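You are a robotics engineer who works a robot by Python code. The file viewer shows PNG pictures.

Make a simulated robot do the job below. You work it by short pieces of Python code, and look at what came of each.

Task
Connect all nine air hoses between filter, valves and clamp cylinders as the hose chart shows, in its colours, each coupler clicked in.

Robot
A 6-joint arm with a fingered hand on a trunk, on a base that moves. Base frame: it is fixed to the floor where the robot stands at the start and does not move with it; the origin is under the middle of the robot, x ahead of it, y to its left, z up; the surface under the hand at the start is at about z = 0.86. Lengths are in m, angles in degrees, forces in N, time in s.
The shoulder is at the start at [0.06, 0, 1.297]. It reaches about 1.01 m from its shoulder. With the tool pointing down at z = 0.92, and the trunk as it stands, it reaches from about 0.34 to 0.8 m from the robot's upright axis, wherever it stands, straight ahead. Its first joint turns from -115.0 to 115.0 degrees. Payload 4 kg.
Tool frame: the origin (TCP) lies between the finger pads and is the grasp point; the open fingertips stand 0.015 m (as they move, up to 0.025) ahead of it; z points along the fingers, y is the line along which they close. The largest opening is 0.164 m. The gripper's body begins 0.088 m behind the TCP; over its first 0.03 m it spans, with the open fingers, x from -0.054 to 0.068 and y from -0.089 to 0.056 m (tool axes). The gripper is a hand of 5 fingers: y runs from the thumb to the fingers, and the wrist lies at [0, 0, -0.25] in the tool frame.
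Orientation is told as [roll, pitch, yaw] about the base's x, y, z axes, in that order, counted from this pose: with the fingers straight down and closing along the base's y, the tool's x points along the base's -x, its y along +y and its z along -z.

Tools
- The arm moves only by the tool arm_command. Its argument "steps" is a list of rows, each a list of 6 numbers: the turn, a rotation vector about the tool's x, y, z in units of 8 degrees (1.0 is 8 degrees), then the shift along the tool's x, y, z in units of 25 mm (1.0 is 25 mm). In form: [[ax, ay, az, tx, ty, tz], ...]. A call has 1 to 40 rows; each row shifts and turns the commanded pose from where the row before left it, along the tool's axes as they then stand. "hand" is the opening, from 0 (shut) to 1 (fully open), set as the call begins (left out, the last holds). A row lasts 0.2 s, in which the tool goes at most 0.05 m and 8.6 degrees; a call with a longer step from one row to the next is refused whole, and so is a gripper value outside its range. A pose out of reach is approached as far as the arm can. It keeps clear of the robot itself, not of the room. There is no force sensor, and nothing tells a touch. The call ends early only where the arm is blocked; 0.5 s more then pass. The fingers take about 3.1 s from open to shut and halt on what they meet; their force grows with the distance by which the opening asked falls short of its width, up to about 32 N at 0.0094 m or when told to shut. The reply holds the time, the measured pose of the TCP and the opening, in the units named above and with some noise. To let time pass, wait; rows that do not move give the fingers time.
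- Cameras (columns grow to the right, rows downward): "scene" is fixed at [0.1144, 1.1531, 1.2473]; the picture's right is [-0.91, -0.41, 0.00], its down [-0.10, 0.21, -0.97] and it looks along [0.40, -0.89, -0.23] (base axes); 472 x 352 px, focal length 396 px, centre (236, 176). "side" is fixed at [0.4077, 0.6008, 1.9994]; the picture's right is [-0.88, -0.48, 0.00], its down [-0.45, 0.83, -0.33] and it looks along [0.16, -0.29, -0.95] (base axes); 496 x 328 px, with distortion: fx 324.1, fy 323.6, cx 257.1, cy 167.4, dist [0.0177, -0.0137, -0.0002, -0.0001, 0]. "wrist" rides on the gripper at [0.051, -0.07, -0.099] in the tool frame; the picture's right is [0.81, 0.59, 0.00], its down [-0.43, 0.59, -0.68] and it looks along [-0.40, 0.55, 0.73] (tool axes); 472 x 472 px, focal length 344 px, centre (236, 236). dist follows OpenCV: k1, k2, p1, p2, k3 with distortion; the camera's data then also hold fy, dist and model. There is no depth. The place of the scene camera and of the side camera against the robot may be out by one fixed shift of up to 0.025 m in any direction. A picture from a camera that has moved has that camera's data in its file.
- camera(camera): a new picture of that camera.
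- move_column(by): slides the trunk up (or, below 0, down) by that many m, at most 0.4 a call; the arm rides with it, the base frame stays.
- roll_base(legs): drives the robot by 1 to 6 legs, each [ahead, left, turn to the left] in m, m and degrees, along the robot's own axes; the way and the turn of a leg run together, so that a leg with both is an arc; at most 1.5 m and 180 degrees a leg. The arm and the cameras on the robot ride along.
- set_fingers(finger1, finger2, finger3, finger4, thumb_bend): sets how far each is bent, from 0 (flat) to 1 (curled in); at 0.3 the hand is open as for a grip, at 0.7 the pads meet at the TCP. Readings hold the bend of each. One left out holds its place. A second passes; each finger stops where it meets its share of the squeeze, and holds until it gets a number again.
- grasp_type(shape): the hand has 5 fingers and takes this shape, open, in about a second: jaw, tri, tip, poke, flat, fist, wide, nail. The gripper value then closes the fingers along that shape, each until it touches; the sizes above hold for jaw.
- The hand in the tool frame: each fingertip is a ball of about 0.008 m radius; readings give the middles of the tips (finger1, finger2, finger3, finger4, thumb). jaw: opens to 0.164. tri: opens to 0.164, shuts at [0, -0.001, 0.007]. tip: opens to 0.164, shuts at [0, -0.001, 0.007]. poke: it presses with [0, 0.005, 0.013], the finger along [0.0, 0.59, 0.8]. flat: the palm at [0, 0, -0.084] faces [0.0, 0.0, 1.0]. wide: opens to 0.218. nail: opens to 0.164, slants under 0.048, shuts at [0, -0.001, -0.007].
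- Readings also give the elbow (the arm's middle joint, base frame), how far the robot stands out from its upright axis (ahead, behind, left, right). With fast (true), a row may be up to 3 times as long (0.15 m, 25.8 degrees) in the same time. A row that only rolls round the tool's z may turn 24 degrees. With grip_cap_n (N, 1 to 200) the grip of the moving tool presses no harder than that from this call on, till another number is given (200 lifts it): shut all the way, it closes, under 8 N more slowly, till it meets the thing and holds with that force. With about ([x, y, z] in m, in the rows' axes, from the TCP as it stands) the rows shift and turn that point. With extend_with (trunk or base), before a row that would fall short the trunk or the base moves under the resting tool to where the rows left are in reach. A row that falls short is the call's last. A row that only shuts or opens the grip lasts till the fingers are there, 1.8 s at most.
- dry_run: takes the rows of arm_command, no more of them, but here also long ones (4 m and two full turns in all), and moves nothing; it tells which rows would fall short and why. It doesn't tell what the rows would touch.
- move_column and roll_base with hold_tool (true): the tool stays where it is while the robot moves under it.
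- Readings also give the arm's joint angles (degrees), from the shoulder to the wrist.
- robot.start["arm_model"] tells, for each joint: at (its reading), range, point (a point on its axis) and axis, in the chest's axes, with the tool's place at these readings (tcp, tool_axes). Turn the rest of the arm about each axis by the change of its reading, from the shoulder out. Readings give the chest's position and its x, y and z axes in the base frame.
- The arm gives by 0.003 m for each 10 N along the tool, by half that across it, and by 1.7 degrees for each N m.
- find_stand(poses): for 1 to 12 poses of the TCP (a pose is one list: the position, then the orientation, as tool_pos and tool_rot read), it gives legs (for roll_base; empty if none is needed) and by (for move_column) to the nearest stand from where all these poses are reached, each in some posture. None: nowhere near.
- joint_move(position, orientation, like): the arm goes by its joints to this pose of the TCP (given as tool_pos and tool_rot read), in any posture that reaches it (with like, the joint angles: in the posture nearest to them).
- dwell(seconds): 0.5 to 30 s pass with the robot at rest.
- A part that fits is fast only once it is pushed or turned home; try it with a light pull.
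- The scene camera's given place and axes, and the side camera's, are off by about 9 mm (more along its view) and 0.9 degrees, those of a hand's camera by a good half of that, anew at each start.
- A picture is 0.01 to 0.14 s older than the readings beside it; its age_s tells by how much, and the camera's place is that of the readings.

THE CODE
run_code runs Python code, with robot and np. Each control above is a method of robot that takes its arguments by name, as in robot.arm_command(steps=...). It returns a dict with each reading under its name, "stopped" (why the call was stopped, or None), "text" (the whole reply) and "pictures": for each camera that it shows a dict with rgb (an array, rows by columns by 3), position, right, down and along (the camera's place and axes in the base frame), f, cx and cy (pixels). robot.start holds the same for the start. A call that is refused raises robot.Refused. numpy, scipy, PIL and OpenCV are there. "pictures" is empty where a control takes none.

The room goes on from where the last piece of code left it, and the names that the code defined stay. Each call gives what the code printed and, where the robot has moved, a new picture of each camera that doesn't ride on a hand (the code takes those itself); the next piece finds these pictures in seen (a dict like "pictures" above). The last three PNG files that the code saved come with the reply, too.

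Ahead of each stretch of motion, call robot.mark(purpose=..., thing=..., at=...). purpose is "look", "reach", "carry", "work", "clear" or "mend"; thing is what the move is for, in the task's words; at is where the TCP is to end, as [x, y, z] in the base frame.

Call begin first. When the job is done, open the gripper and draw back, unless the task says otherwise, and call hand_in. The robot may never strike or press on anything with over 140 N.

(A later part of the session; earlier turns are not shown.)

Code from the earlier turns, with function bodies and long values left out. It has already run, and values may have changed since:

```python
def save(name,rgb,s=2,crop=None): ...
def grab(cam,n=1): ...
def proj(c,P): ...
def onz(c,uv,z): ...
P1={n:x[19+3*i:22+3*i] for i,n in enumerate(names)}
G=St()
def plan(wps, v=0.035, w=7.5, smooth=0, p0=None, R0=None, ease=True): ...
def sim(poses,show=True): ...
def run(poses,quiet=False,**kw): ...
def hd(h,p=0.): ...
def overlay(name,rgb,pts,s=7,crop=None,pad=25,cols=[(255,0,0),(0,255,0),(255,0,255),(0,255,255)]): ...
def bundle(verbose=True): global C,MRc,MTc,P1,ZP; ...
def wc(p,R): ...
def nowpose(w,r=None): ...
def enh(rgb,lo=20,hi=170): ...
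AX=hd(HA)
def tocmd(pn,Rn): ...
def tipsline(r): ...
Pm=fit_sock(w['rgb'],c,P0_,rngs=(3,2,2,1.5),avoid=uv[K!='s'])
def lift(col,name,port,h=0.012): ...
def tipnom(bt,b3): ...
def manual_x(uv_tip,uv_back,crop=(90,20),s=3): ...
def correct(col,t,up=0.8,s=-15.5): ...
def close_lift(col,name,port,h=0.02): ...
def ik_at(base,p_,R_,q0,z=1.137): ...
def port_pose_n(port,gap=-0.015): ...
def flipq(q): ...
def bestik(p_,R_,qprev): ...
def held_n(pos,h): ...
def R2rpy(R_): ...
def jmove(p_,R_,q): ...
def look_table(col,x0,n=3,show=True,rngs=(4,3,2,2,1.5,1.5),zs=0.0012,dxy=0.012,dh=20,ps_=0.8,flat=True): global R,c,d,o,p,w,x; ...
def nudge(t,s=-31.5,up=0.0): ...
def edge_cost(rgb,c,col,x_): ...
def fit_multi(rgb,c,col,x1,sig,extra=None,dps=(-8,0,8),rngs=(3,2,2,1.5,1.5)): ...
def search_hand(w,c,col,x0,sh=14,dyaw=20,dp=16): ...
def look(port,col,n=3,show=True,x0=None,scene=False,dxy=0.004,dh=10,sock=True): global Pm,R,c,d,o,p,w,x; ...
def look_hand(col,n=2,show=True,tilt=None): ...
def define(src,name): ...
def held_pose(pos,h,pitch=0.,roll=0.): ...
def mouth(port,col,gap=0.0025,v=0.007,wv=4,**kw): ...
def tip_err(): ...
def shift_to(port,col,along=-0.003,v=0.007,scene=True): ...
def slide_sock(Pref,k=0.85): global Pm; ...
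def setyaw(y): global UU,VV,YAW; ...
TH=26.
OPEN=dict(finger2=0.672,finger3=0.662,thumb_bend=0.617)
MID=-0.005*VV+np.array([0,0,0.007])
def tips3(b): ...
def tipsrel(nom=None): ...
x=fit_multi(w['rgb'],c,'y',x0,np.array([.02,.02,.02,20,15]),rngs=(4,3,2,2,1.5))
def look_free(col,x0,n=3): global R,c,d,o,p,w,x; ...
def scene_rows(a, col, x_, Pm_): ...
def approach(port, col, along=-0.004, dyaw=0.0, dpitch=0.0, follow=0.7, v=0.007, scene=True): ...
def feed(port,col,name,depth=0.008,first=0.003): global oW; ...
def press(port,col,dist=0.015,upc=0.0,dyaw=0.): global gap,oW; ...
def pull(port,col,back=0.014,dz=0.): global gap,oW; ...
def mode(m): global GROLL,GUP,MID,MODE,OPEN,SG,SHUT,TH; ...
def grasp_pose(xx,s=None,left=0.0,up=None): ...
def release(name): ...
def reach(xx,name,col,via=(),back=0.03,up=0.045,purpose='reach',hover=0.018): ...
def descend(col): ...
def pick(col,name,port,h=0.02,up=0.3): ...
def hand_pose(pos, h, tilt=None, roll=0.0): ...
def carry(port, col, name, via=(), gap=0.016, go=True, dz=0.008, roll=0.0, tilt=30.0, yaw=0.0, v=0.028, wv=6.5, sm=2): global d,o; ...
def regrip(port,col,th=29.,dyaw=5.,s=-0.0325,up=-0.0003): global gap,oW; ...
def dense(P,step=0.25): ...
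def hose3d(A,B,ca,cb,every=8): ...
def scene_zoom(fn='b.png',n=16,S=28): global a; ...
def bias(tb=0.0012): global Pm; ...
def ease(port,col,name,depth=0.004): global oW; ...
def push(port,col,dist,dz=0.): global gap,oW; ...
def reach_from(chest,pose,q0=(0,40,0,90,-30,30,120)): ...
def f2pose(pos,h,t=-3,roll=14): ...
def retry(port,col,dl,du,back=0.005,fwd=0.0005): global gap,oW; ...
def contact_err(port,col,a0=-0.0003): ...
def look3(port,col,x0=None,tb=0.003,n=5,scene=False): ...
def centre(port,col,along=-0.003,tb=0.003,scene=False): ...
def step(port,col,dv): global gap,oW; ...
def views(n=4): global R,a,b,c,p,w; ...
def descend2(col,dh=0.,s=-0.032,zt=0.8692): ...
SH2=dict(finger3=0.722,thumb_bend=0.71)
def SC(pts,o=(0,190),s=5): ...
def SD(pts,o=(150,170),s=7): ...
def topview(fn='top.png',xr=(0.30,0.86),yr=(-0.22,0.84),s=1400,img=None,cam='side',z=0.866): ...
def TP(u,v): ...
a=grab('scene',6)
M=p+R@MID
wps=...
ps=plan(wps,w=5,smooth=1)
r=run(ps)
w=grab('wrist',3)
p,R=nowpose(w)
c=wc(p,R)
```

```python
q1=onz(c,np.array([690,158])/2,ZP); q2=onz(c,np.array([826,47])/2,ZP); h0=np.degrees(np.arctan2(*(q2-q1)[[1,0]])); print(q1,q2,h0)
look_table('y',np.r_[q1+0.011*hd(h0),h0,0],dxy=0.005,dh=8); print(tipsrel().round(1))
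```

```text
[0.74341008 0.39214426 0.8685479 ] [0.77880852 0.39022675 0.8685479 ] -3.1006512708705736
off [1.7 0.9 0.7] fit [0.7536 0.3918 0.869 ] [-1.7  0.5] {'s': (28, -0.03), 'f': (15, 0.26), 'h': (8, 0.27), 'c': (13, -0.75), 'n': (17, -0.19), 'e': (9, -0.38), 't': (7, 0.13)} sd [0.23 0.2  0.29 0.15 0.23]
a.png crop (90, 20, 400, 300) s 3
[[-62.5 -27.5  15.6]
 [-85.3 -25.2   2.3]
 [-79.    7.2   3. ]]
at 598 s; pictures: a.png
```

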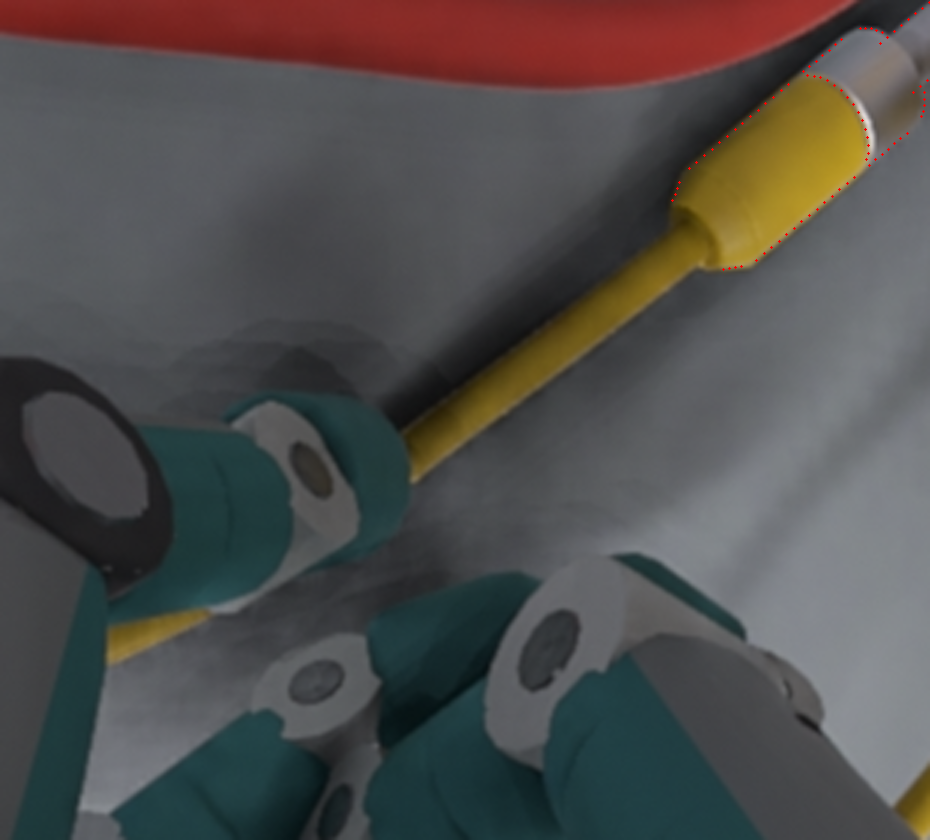

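```python
robot.mark(purpose='mend',thing='yellow hose coupler, too near the valve block',at=[0.635,0.392,0.878])
r=robot.set_fingers(finger3=0.712,thumb_bend=0.70); G.last=r; tipsline(r)
r=run(plan([(G.p+[-0.04,0.004,0],G.R)],v=0.009,smooth=1)); tipsline(r)
r=robot.set_fingers(finger3=OPEN['finger3'],thumb_bend=0.663); G.last=r; tipsline(r)
x0=x.copy(); x0[:3]+=[-0.04,0.0,0]
look_table('y',x0,dxy=0.016,dh=14); print(tipsrel().round(1)); save('b.png',w['rgb'],2)
```

```text
t 599.3 bend [1.0, 0.61, 0.71, 0.84, 0.71] f2 [16.2 21.3  5.4] f3 [-4.5  5.   6.8] th [-0.7 -8.7  6.7] f3-th 14.2
t 600.8 stopped None pos [0.6329, 0.3894, 0.8784] err mm [1.9 0.1 0.5] deg [-0.3  0.1 -0. ] q [-10.3, 34.6, 0.0, 109.4, -47.7, 15.1, 140.6]
t 600.8 bend [1.0, 0.61, 0.71, 0.84, 0.7] f2 [16.2 21.3  5.4] f3 [-3.9  6.   6.1] th [-0.5 -6.9  5.5] f3-th 13.4
t 602.1 bend [1.0, 0.61, 0.66, 0.84, 0.67] f2 [16.2 21.3  5.4] f3 [-9.1 13.2  6.8] th [  0.8 -14.6   5.8] f3-th 29.5
off [2.2 0.6 1. ] fit [0.706  0.375  0.8697] [11.3  0.1] {'s': (7, -0.09), 'f': (4, 0.23), 'h': (0, None), 'c': (5, 0.11), 'n': (1, -0.43), 'e': (4, -0.14), 't': (0, None)} sd [0.61 0.71 0.83 0.92 0.74]
a.png crop (90, 20, 400, 300) s 3
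[[-55.1   5.8  14.8]
 [-75.8  15.4   1.2]
 [-62.9  42.    2.5]]
at 602 s; pictures: scene, side, a.png, b.png
```

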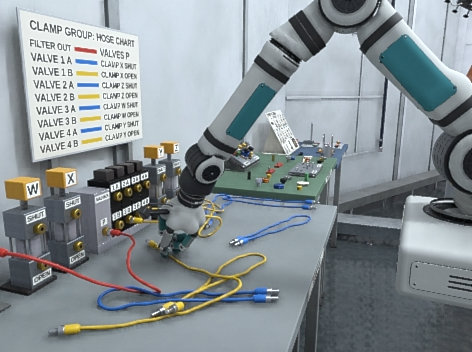

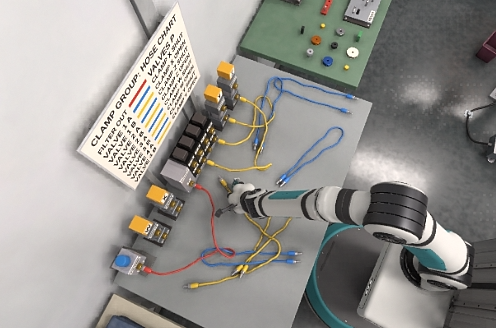

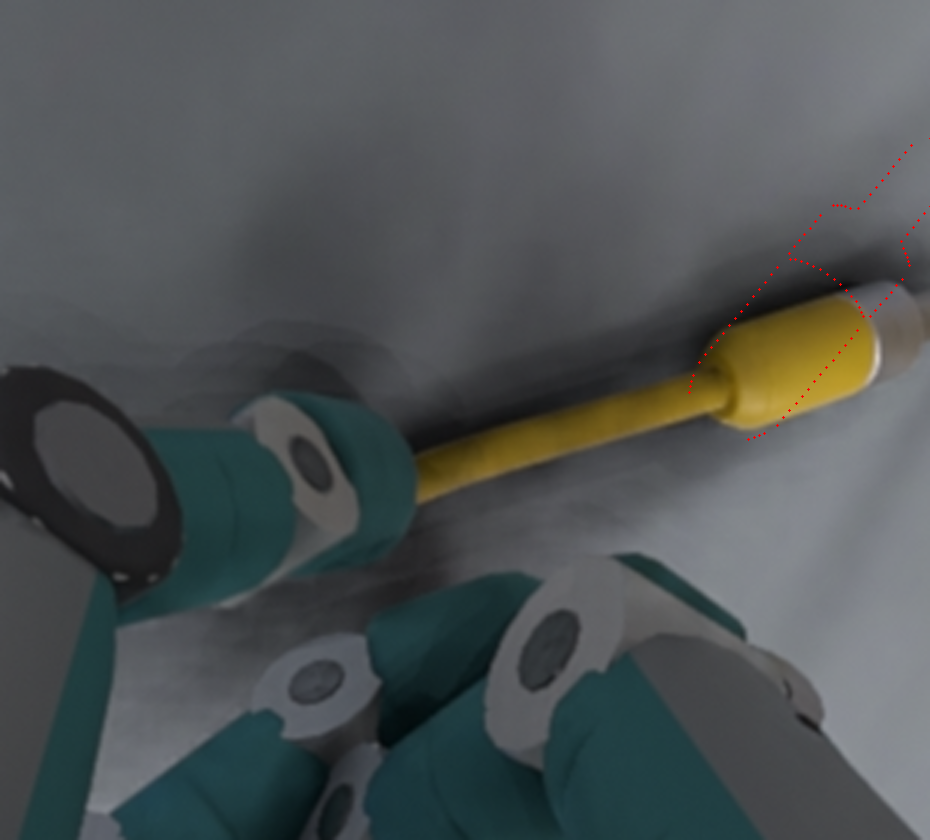

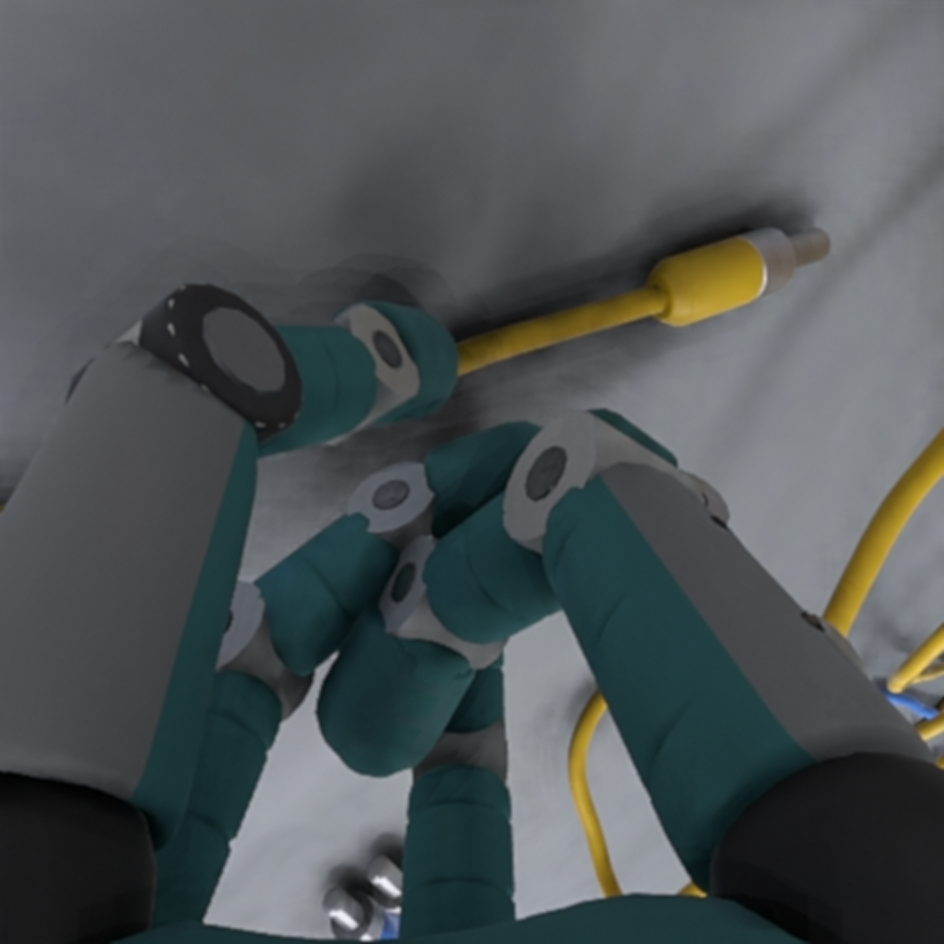

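```python
def wplug(u1,u2,col,s=2.,z=ZP,**kw):
    q1=onz(c,np.array(u1)/s,z); q2=onz(c,np.array(u2)/s,z); h0=np.degrees(np.arctan2(*(q2-q1)[[1,0]])); look_table(col,np.r_[q1+0.011*hd(h0),h0,0],dxy=0.005,dh=8,**kw)
wplug((708,283),(820,243),'y'); xx=x.copy()
pg,Rg=grasp_pose(xx); pg,Rg=tocmd(pg,Rg)
robot.mark(purpose='reach',thing='yellow hose coupler for valve 1B',at=[float(v) for v in pg])
ps=plan([(G.p+[0.002,0.005,0.012],G.R),(pg+[-0.002,0.003,0.014],Rg)],v=0.010,w=4,smooth=1); Q,e=sim(ps)
r=run(ps); tipsline(r); look_table('y',xx); save('b.png',w['rgb'],2)
```

```text
off [2.2 0.6 1. ] fit [0.7061 0.3648 0.8693] [-26.2   0.4] {'s': (28, -0.02), 'f': (14, -0.09), 'h': (8, -0.08), 'c': (13, 0.18), 'n': (14, 0.26), 'e': (9, -0.12), 't': (7, 0.14)} sd [0.25 0.33 0.34 0.16 0.25]
a.png crop (90, 20, 400, 300) s 3
rows 7 min [-11.  34.   0.  99. -47.  15. 139.] max [-11.  39.   0. 109. -43.  25. 147.] end [-11.  39.   0.  99. -43.  25. 147.] err 0.0 maxstep 2.4
t 604.2 stopped None pos [0.6758, 0.3801, 0.8921] err mm [ 1.9 -0.6  1.2] deg [ 0.1 -0.1 -0.2] q [-10.9, 39.0, 0.0, 98.9, -43.3, 24.6, 146.6]
t 604.2 bend [1.0, 0.61, 0.66, 0.84, 0.67] f2 [16.2 21.3  5.4] f3 [-9.1 13.2  6.8] th [  0.5 -16.2   6.9] f3-th 30.9
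off [2.  0.2 0.9] fit [0.7064 0.3646 0.87  ] [-26.4   0.9] {'s': (28, -0.02), 'f': (15, 0.05), 'h': (4, 0.09), 'c': (13, -0.35), 'n': (19, 0.09), 'e': (10, 0.03), 't': (7, -0.14)} sd [0.08 0.29 0.35 0.27 0.39]
a.png crop (90, 20, 400, 300) s 3
at 604 s; pictures: scene, side, a.png, b.png
```

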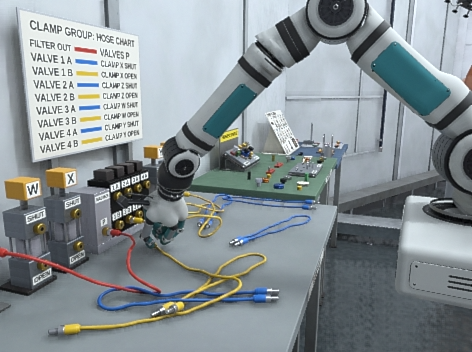

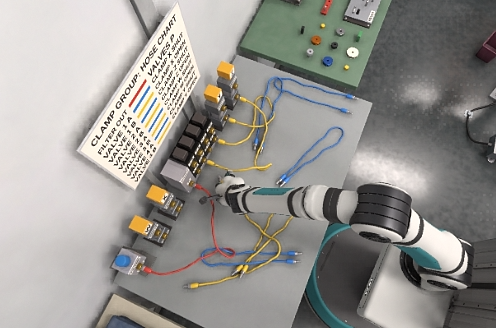

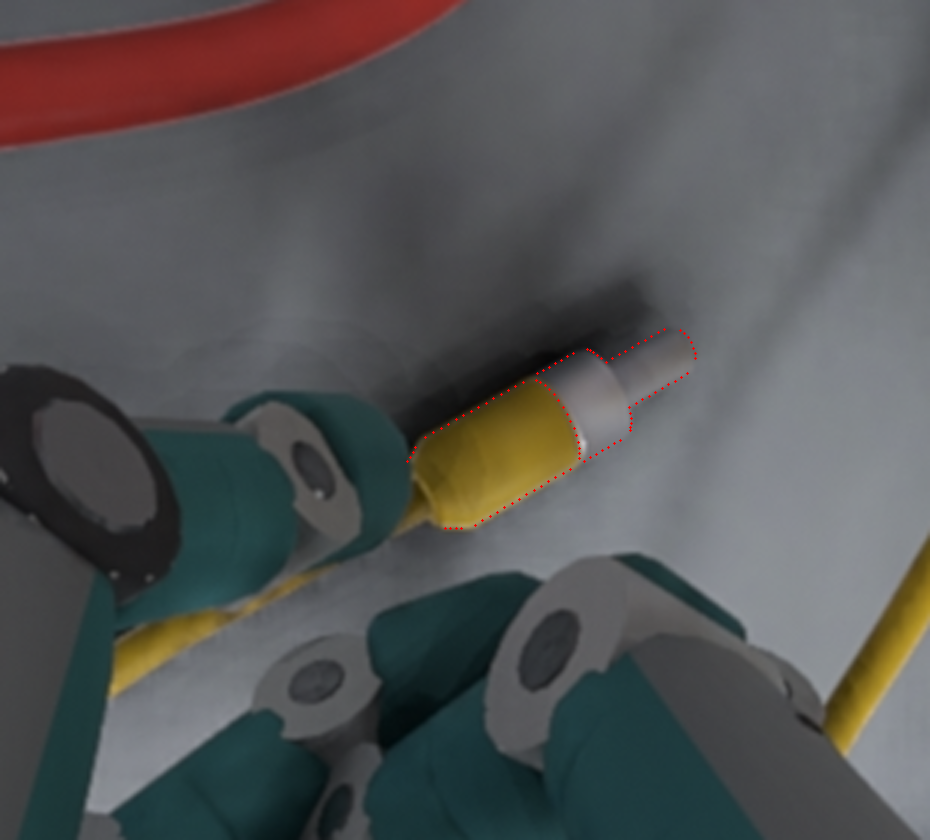

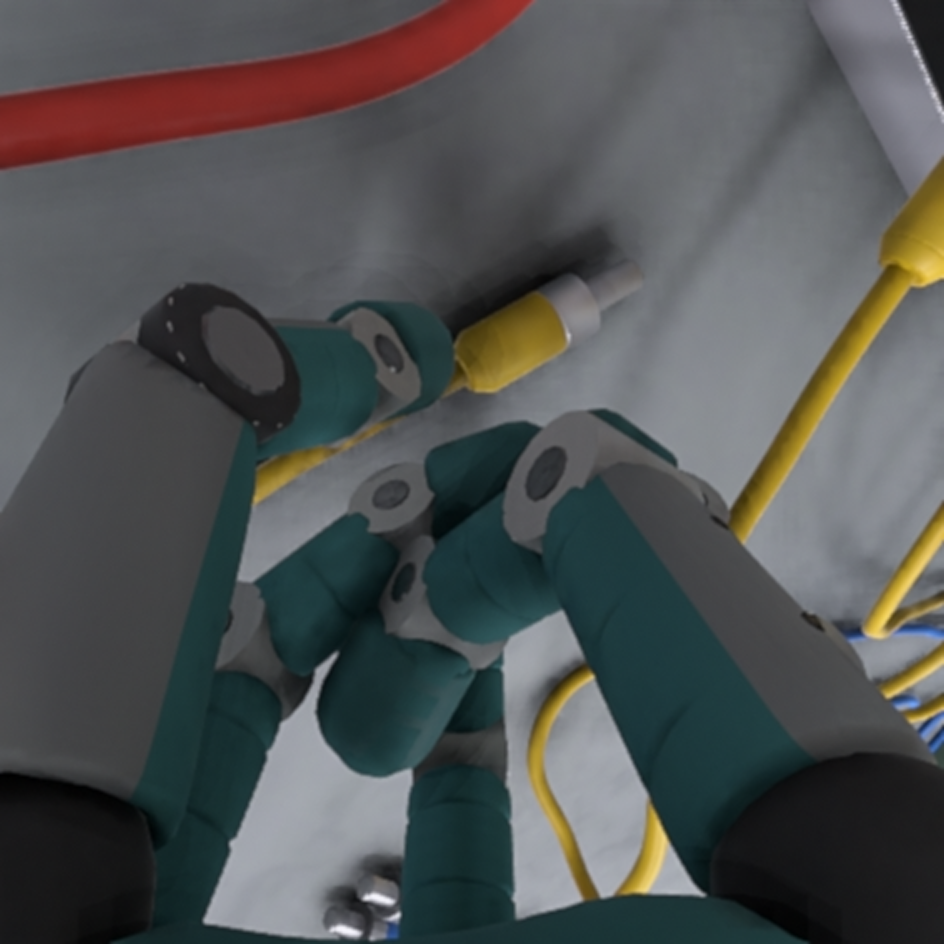

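```python
t=descend2('y',s=-0.031,zt=0.8688); print(tipsrel().round(1))
```

```text
t 605.4 stopped None pos [0.6785, 0.3793, 0.8782] err mm [2.4 1.  2.6] deg [-0.1 -0.4 -0.4] q [-10.8, 41.0, 0.0, 97.9, -44.2, 24.3, 147.5]
off [2.1 1.4 2. ] fit [0.7062 0.3644 0.8693] [-27.    0.1] {'s': (27, 0.01), 'f': (15, 0.03), 'h': (5, -0.02), 'c': (14, -0.27), 'n': (19, 0.11), 'e': (10, -0.1), 't': (7, 0.23)} sd [0.07 0.27 0.3  0.26 0.36]
a.png crop (90, 20, 400, 300) s 3
f3 [-33.1 -13.9  -0.4] th [-32.8  14.8   0. ] z 0.87
[[ -9.8 -14.2  13.9]
 [-33.6 -14.7   0.5]
 [-33.7  15.4   1.1]]
at 605 s; pictures: scene, side, a.png, b.png
```

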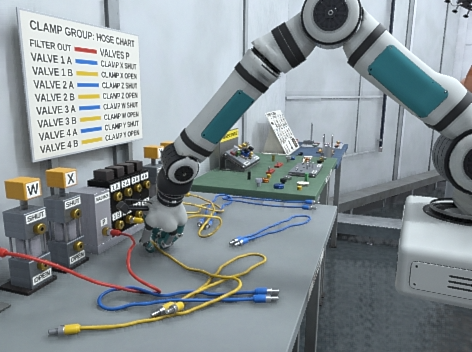

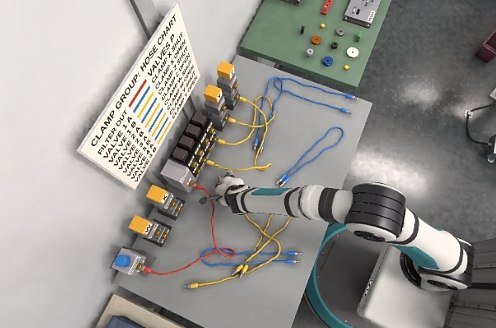

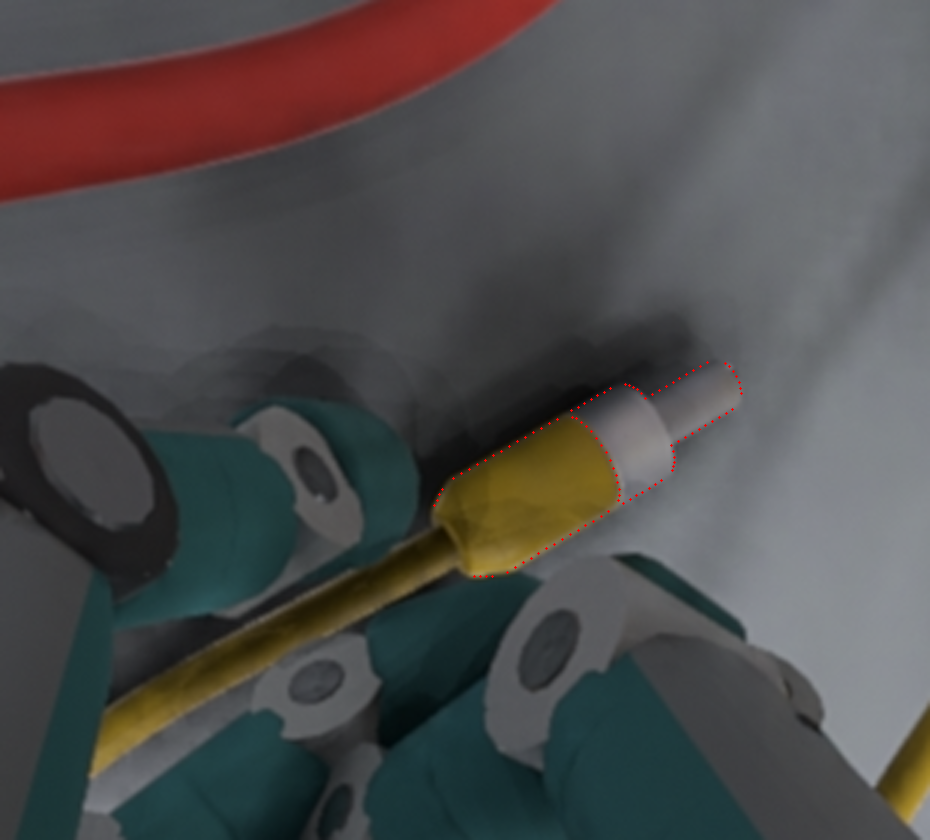

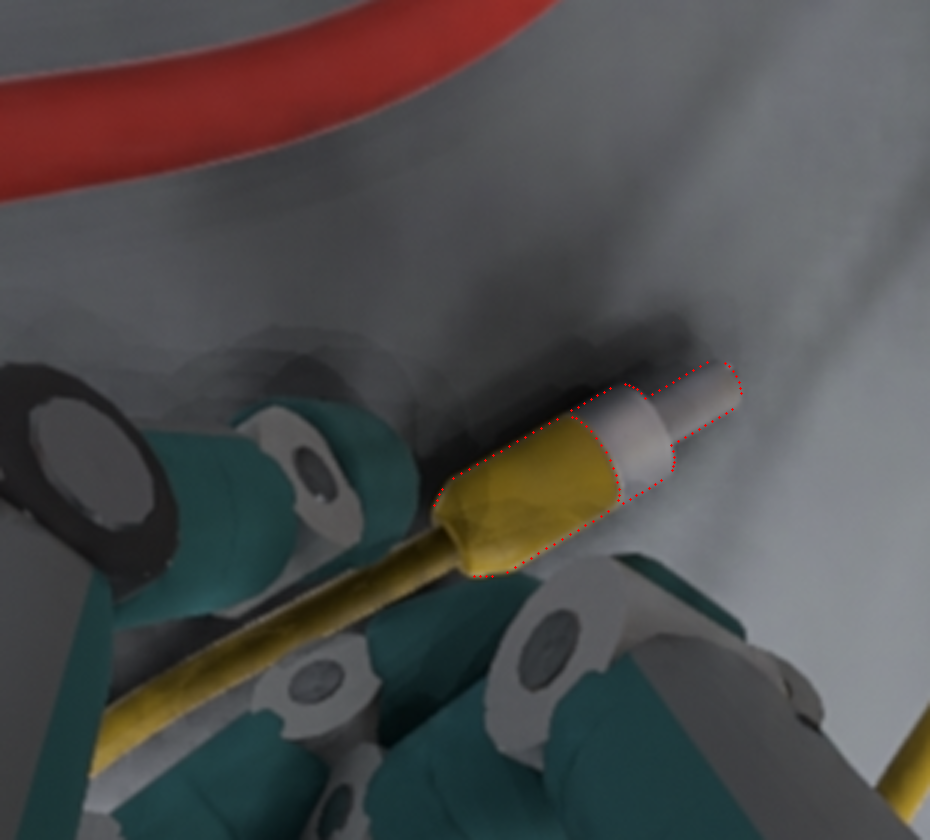

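```python
def pinch_lift(col,name,port,lift=0.02,back=0.0):
    r=robot.set_fingers(**SH2); G.last=r; tipsline(r)
    robot.mark(purpose='carry',thing=name,at=[float(v) for v in P1[port]-AX*0.04])
    r=run(plan([(G.p+[0,0,0.011],G.R,0.008),(G.p+[0,0,lift+0.002]-hd(x[3])*back,G.R,0.010)],smooth=0.7)); tipsline(r)
    look_hand(col,tilt=TH+3); save('c.png',enh(w['rgb'],5,170),5,(130,130,330,290))
pinch_lift('y','yellow hose coupler to valve 1B','B1')
```

```text
t 606.7 bend [1.0, 0.61, 0.69, 0.84, 0.7] f2 [16.2 21.3  5.4] f3 [-5.1  8.3  6.3] th [ 0.1 -7.5  6.1] f3-th 16.6
t 607.9 stopped None pos [0.679, 0.3782, 0.897] err mm [ 2.9 -0.1 -0.6] deg [-0.2 -0.4 -0.3] q [-10.8, 38.7, 0.0, 98.1, -41.2, 25.9, 144.1]
t 607.9 bend [1.0, 0.61, 0.69, 0.84, 0.7] f2 [16.2 21.3  5.4] f3 [-4.9  7.2  8.3] th [-0.3 -9.2  6.4] f3-th 17.1
costs [(40.3, np.float64(-3.9)), (40.4, np.float64(-3.8)), (40.4, np.float64(-3.8)), (40.4, np.float64(-3.9)), (40.4, np.float64(-3.8))] fit [0.7087 0.3626 0.8843] [-25.   -3.8] {'s': (28, 0.18), 'f': (15, -0.03), 'h': (6, -0.24), 'c': (13, -0.17), 'n': (15, 0.03), 'e': (9, -0.13), 't': (7, 0.12)} sd [0.08 0.29 0.34 0.28 0.37]
inhand [22.8  8.5 28.1] tilt 32.2 yaw 1.4
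f2 s -14.4 left -13.9 up 18.0 (22.7); f3 s -33.4 left -6.5 up 2.5 (7.0); th s -34.5 left 10.5 up 3.8 (11.2);
at 608 s; pictures: scene, side, a.png, c.png
```

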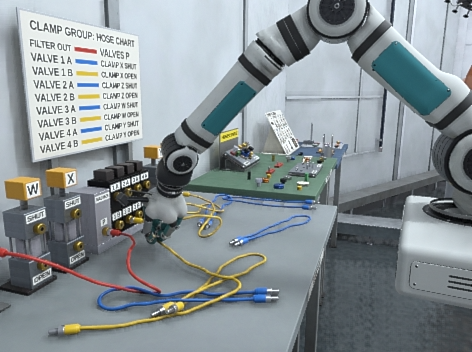

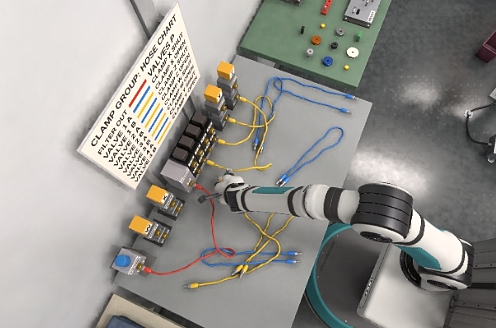

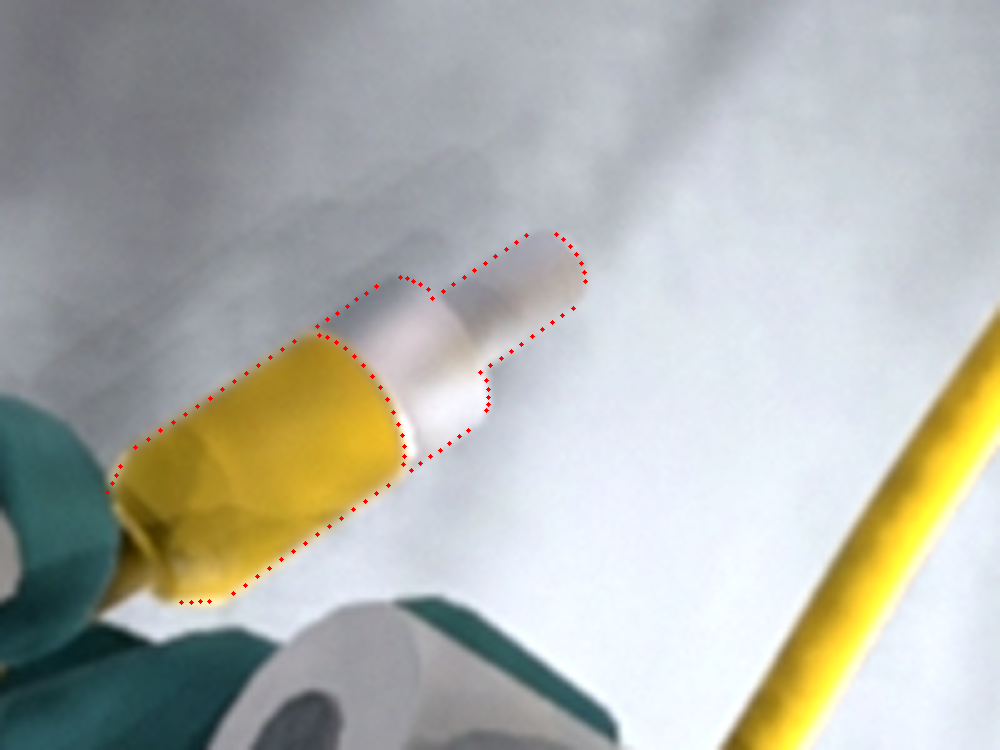

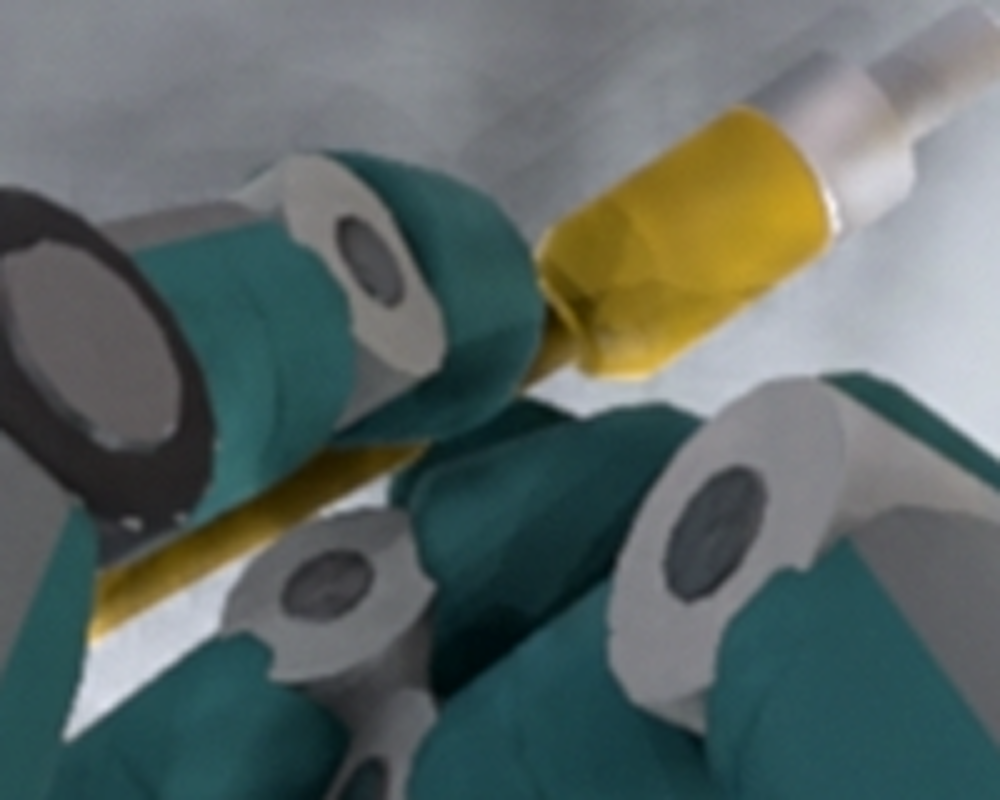

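```python
ps=carry('B1','y','yellow hose coupler to valve 1B',yaw=-5,tilt=28,gap=0.013,dz=0.0,go=True,v=0.014,wv=5.5,sm=1)
_=scene_zoom('b.png')
```

```text
rows 10 min [-10.  37.   0.  94. -40.  16.  53.] max [ -2.  39.   0. 100.  12.  24. 140.] end [-3. 39.  0. 94. 11. 20. 54.] err 0.0 maxstep 16.2
[[  0.678   0.378   0.899 -23.59 ]
 [  0.687   0.375   0.908  -7.87 ]
 [  0.696   0.371   0.916   7.865]
 [  0.716   0.373   0.918  10.5  ]]
t 610.2 stopped None pos [0.7186, 0.3725, 0.9185] err mm [ 2.7 -0.2  0.8] deg [-0.2 -0.2 -0. ] q [-2.4, 39.2, 0.0, 93.6, 11.1, 19.4, 54.4]
t 610.2 bend [1.0, 0.61, 0.69, 0.84, 0.7] f2 [16.2 21.3  5.4] f3 [-4.9  7.2  8.3] th [-0.3 -9.2  6.4] f3-th 17.1
costs [(40.2, np.float64(-2.8)), (40.3, np.float64(-2.8)), (40.3, np.float64(-2.8)), (40.3, np.float64(-2.8)), (40.5, np.float64(-2.8))] fit [0.7533 0.3753 0.9051] [ 6.3 -2.8] {'s': (28, 0.03), 'f': (15, 0.04), 'h': (8, 0.06), 'c': (14, -0.5), 'n': (18, 0.05), 'e': (10, -0.15), 't': (4, 0.86)} sd [0.22 0.19 0.32 0.34 0.49]
inhand [21.7 11.7 27.9] tilt 31.0 yaw -4.2
f2 s -12.7 left -11.8 up 18.1 (21.6); f3 s -32.6 left -6.3 up 3.1 (7.0); th s -35.4 left 10.5 up 4.3 (11.4); 
sock [0.7834 0.3803 0.9107] d [-0.7  0.4  0.7] {'o': (5, 0.4), 'r': (6, 0.47), 'd': (24, 0.21)} sd [0.3  0.18 0.3 ]
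  vs map [0.3 1.  0.7]
tip-sock along,left,up mm [-6.6 -1.7 -6.8] yaw 0.8 pitch -2.8
entry err [-6.6 -1.8 -6.7]
at 610 s; pictures: scene, side, a.png, b.png
```

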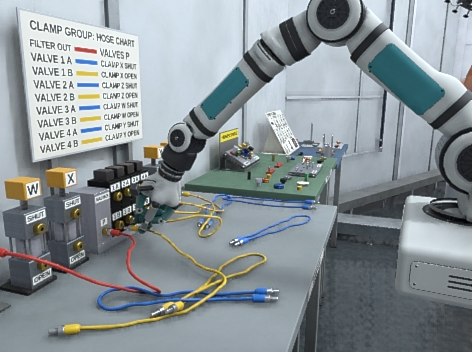

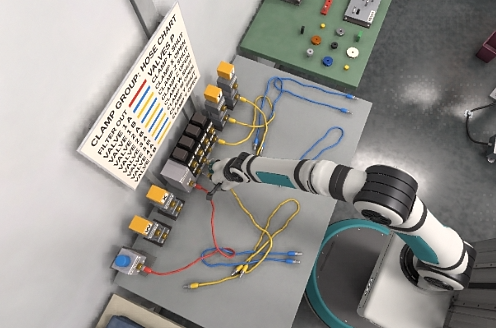

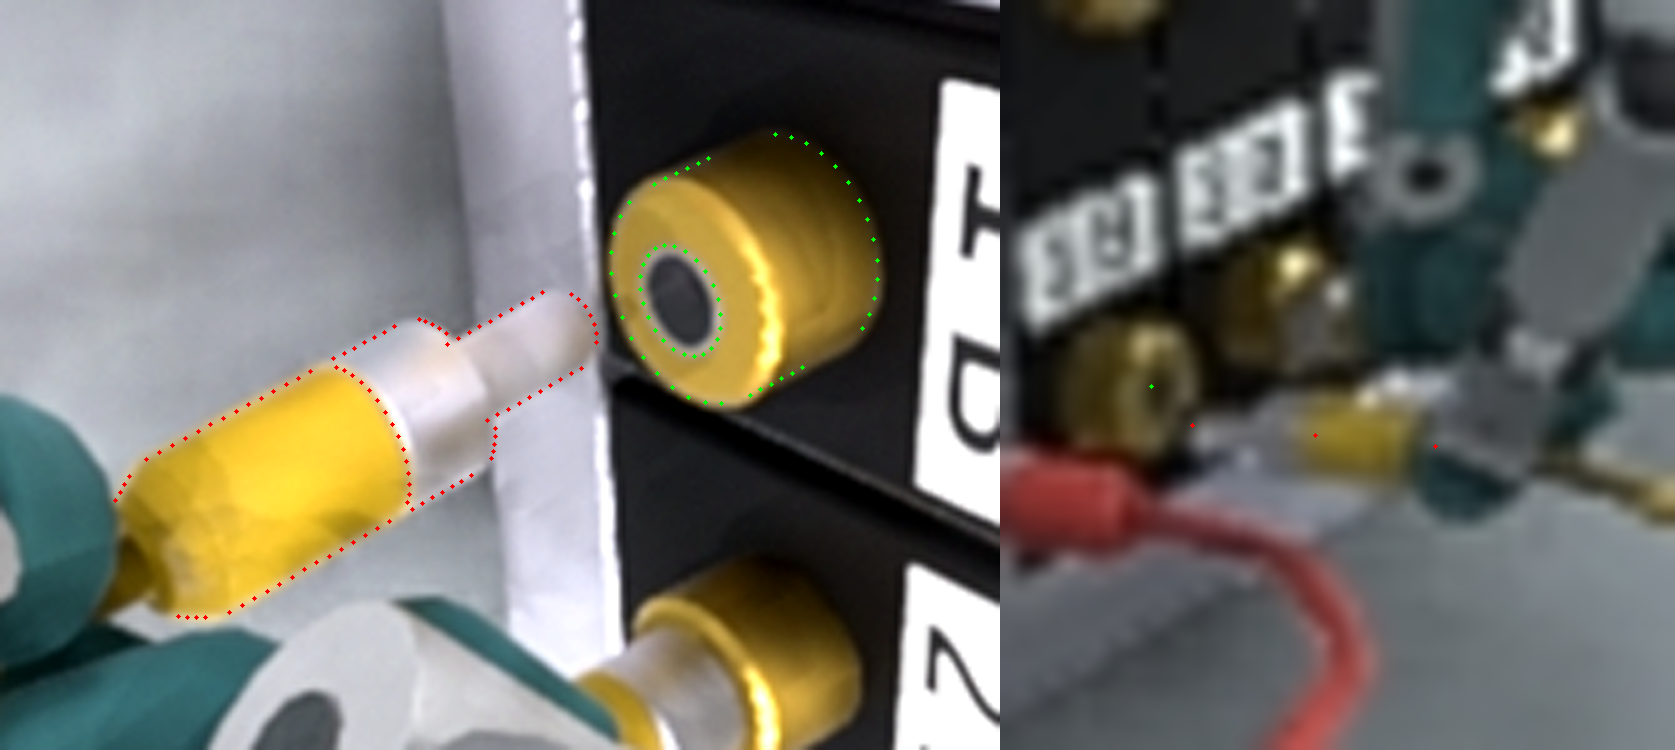

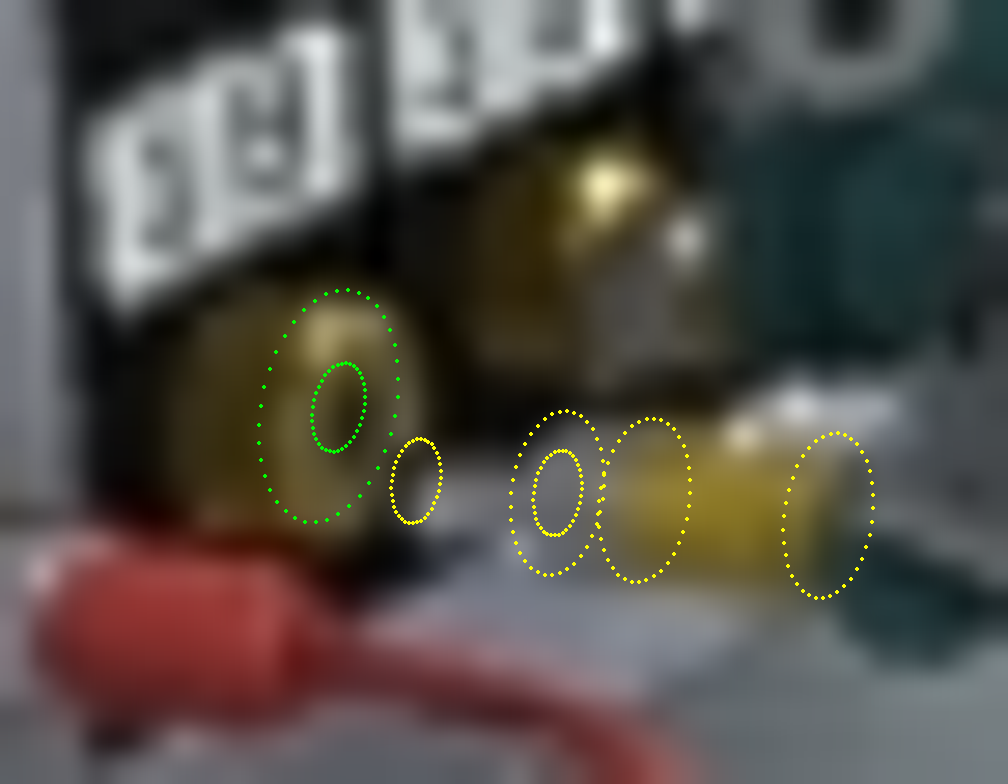

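```python
approach('B1','y',along=-0.0035,dyaw=0,dpitch=2,follow=0.85); _=scene_zoom('b.png')
```

```text
rows 2 min [-3. 39.  0. 94. 12. 17. 53.] max [-2. 39.  0. 95. 13. 18. 54.] end [-3. 39.  0. 95. 13. 17. 53.] err 0.0 maxstep 1.2
t 611.0 stopped None pos [0.7206, 0.3738, 0.9225] err mm [ 2.2 -0.9 -0.1] deg [-0.3  0.2 -0.2] q [-2.6, 38.6, 0.0, 94.6, 12.2, 17.5, 53.5]
t 611.0 bend [1.0, 0.61, 0.69, 0.84, 0.7] f2 [16.2 21.3  5.4] f3 [-4.9  7.2  8.3] th [-0.3 -9.2  6.4] f3-th 17.1
costs [(31.8, np.float64(-1.1)), (32.0, np.float64(-1.1)), (32.0, np.float64(-1.1)), (32.0, np.float64(-1.1)), (32.0, np.float64(-1.1))] fit [0.7552 0.3767 0.9104] [ 6.6 -1.1] {'s': (28, 0.04), 'f': (15, -0.01), 'h': (8, 0.07), 'c': (14, -0.4), 'n': (18, -0.01), 'e': (10, 0.02), 't': (6, 0.07)} sd [0.23 0.19 0.31 0.22 0.3 ]
inhand [21.7 11.6 28.1] tilt 31.0 yaw -3.8
f2 s -12.8 left -11.8 up 18.3 (21.8); f3 s -32.7 left -6.2 up 3.3 (7.0); th s -35.4 left 10.6 up 4.5 (11.6); 
sock [0.7844 0.3782 0.9092] d [ 0.7 -0.4 -0.8] {'o': (8, 0.22), 'r': (5, -0.13), 'd': (18, 0.13)} sd [0.37 0.21 0.37]
  vs map [ 1.3 -1.1 -0.8]
tip-sock along,left,up mm [-5.3  1.8  0.8] yaw 1.1 pitch -1.1
entry err [-4.1  0.7 -0.6]
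at 611 s; pictures: scene, side, a.png, b.png
```

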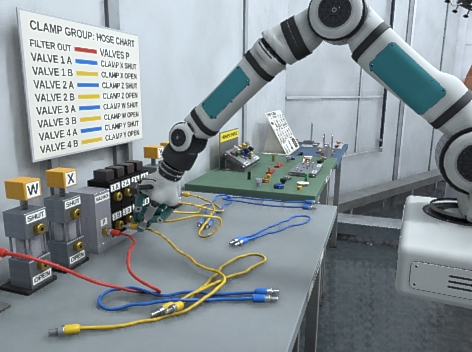

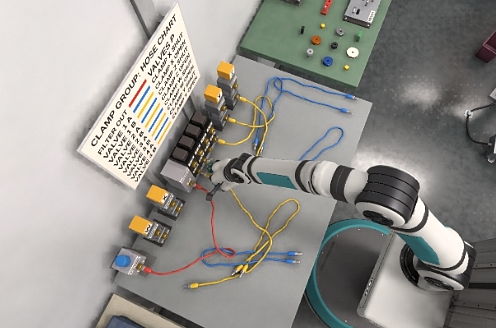

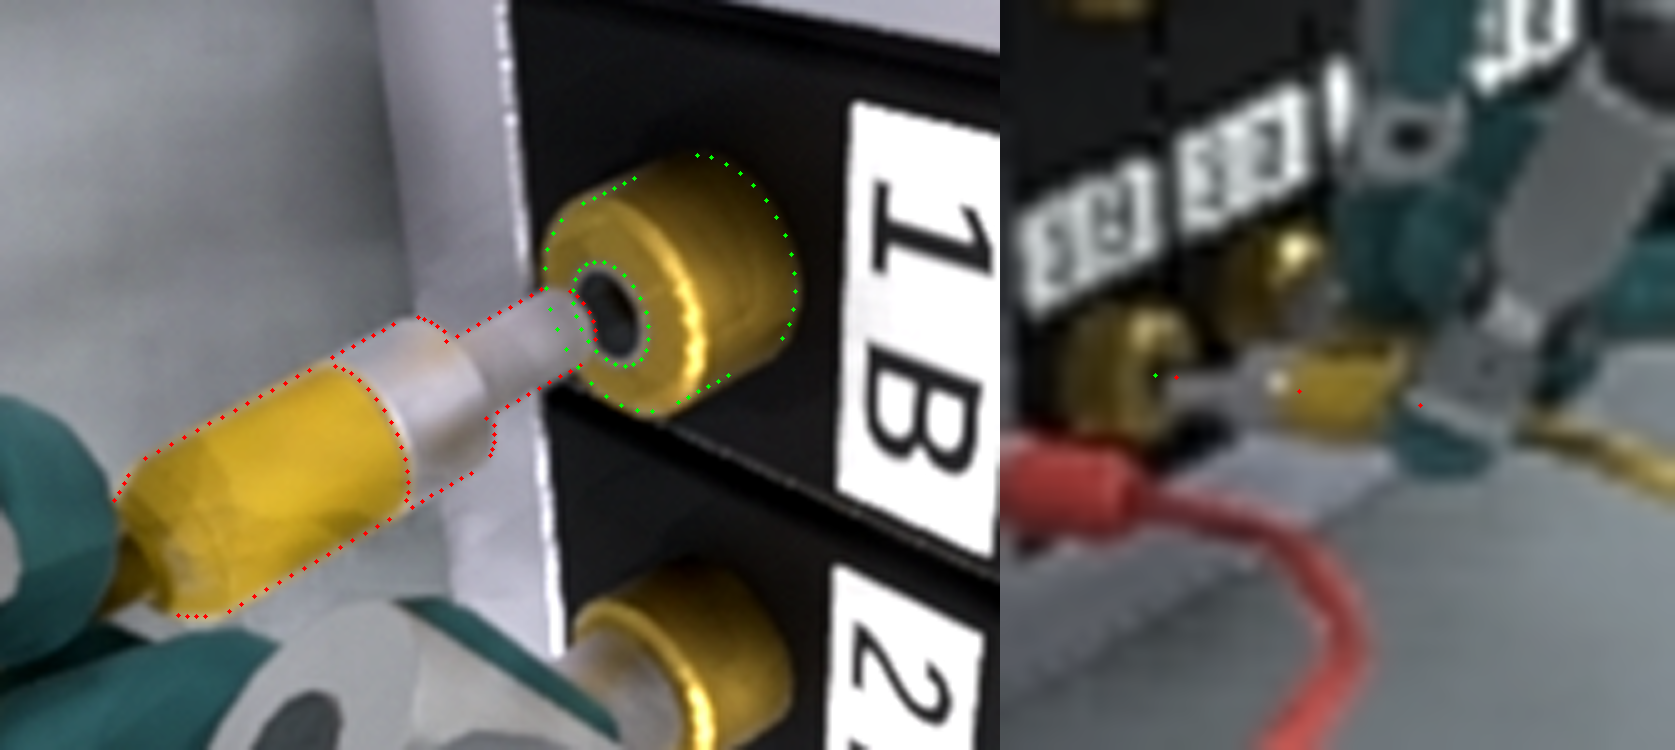

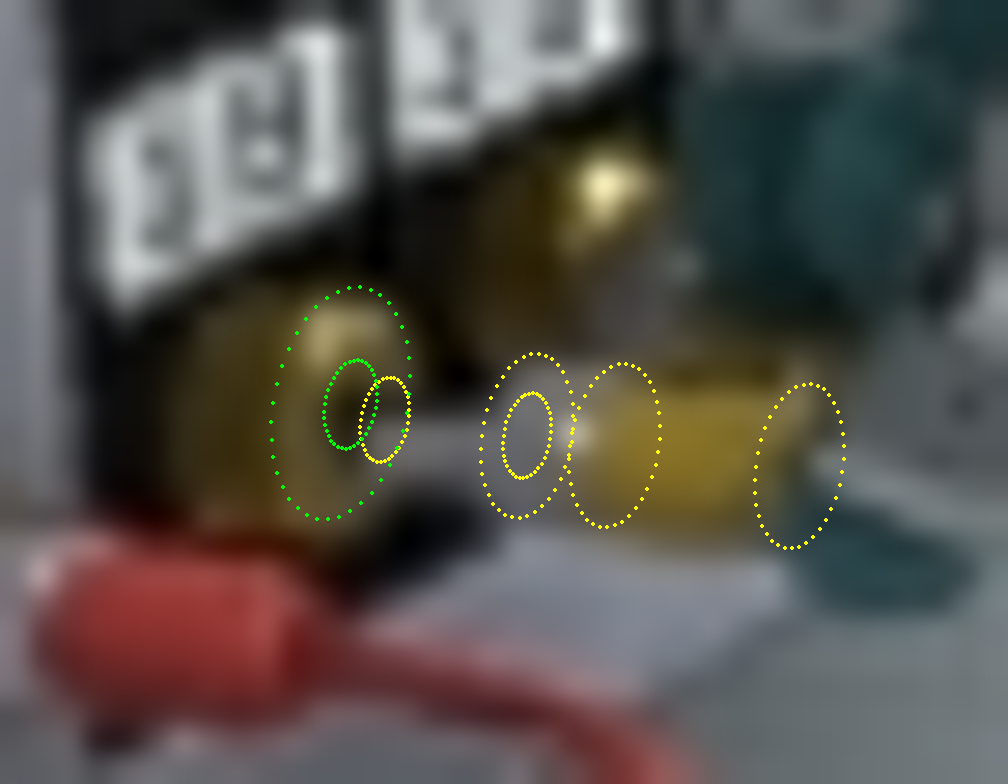

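```python
gap,im=ease('B1','y','yellow hose coupler into valve 1B',0.0055)
u=proj(c,Pm)[0].astype(int); save('b.png',enh(w['rgb'],5,230),12,(u[0]-45,u[1]-25,u[0]+30,u[1]+45))
```

```text
t 612.3 stopped None pos [0.7292, 0.3752, 0.9227] err mm [ 1.2  0.3 -0.6] deg [-0.2  0.3 -0. ] q [-2.6, 39.7, 0.0, 92.4, 11.5, 18.6, 54.2]
t 612.3 bend [1.0, 0.61, 0.69, 0.84, 0.7] f2 [16.2 21.3  5.4] f3 [-4.9  7.2  8.3] th [-0.3 -9.2  6.4] f3-th 17.1
SEAT B1 collar gap 12.0 mm yaw 1.1 pitch -1.1 sock in tool [36.9 18.9 39.2] plug in tool [20.9 11.4 27.7] n 62
f2 s -11.9 left -11.7 up 18.4 (21.9); f3 s -31.8 left -6.2 up 3.5 (7.1); th s -34.5 left 10.7 up 4.7 (11.7);
at 612 s; pictures: scene, side, a.png, b.png
```

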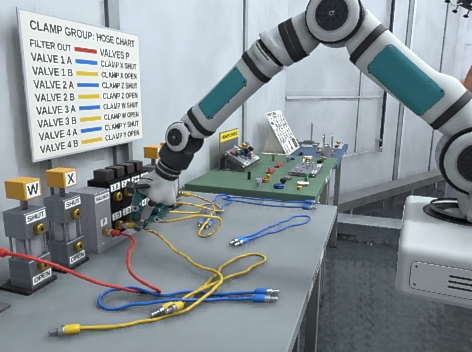

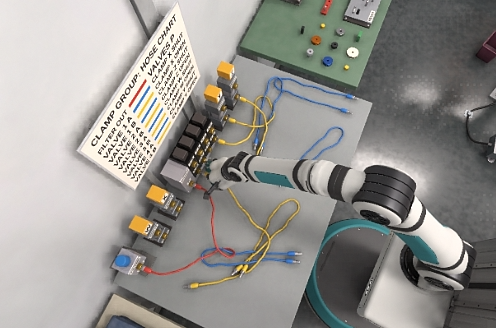

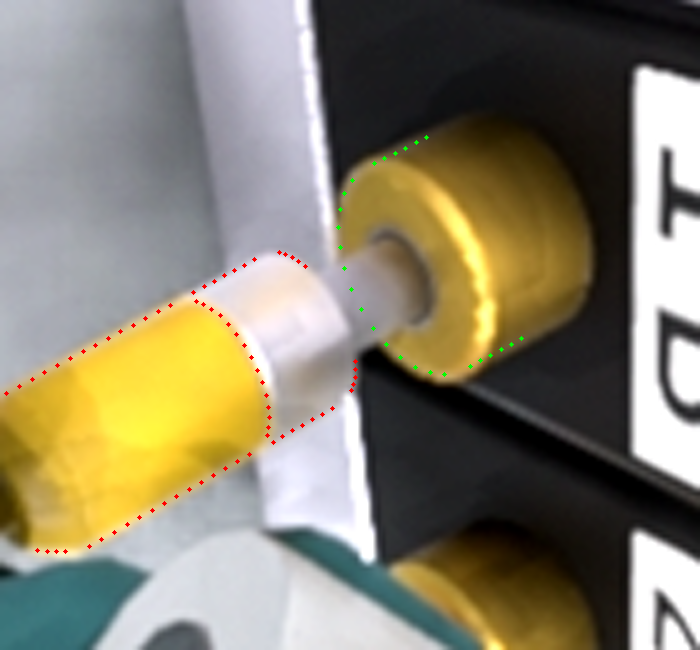

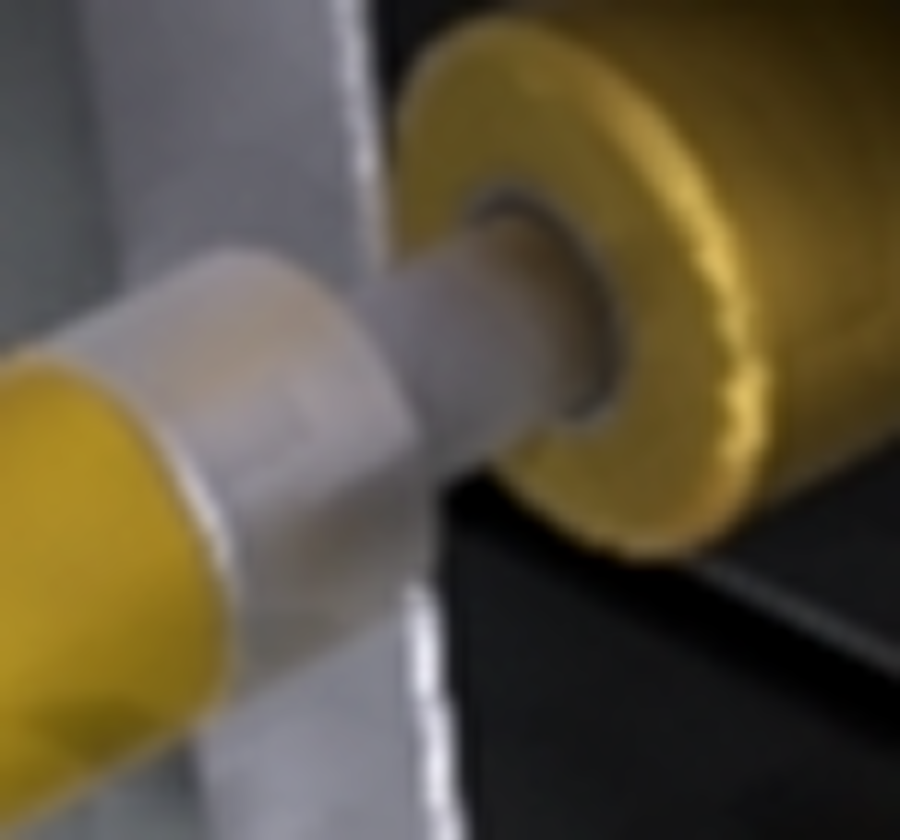

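```python
im=push('B1','y',0.0075,dz=-0.0008)
```

```text
t 613.4 stopped None pos [0.7382, 0.3761, 0.9224] err mm [ 2.8  0.5 -0.1] deg [-0.1  0.2  0.1] q [-2.6, 40.8, 0.0, 90.4, 11.0, 19.4, 54.7]
t 613.4 bend [1.0, 0.61, 0.7, 0.84, 0.71] f2 [16.2 21.3  5.4] f3 [-6.6  4.9  6.5] th [-0.4 -7.2  5.9] f3-th 13.6
SEAT B1 collar gap 10.9 mm yaw -1.5 pitch 4.1 sock in tool [29.8 15.9 34.9] plug in tool [13.9  7.5 26. ] n 50
f2 s -1.7 left -12.7 up 21.4 (24.8); f3 s -26.1 left -6.9 up 8.8 (11.1); th s -26.0 left 6.7 up 10.2 (12.2);
at 614 s; pictures: scene, side, a.png
```

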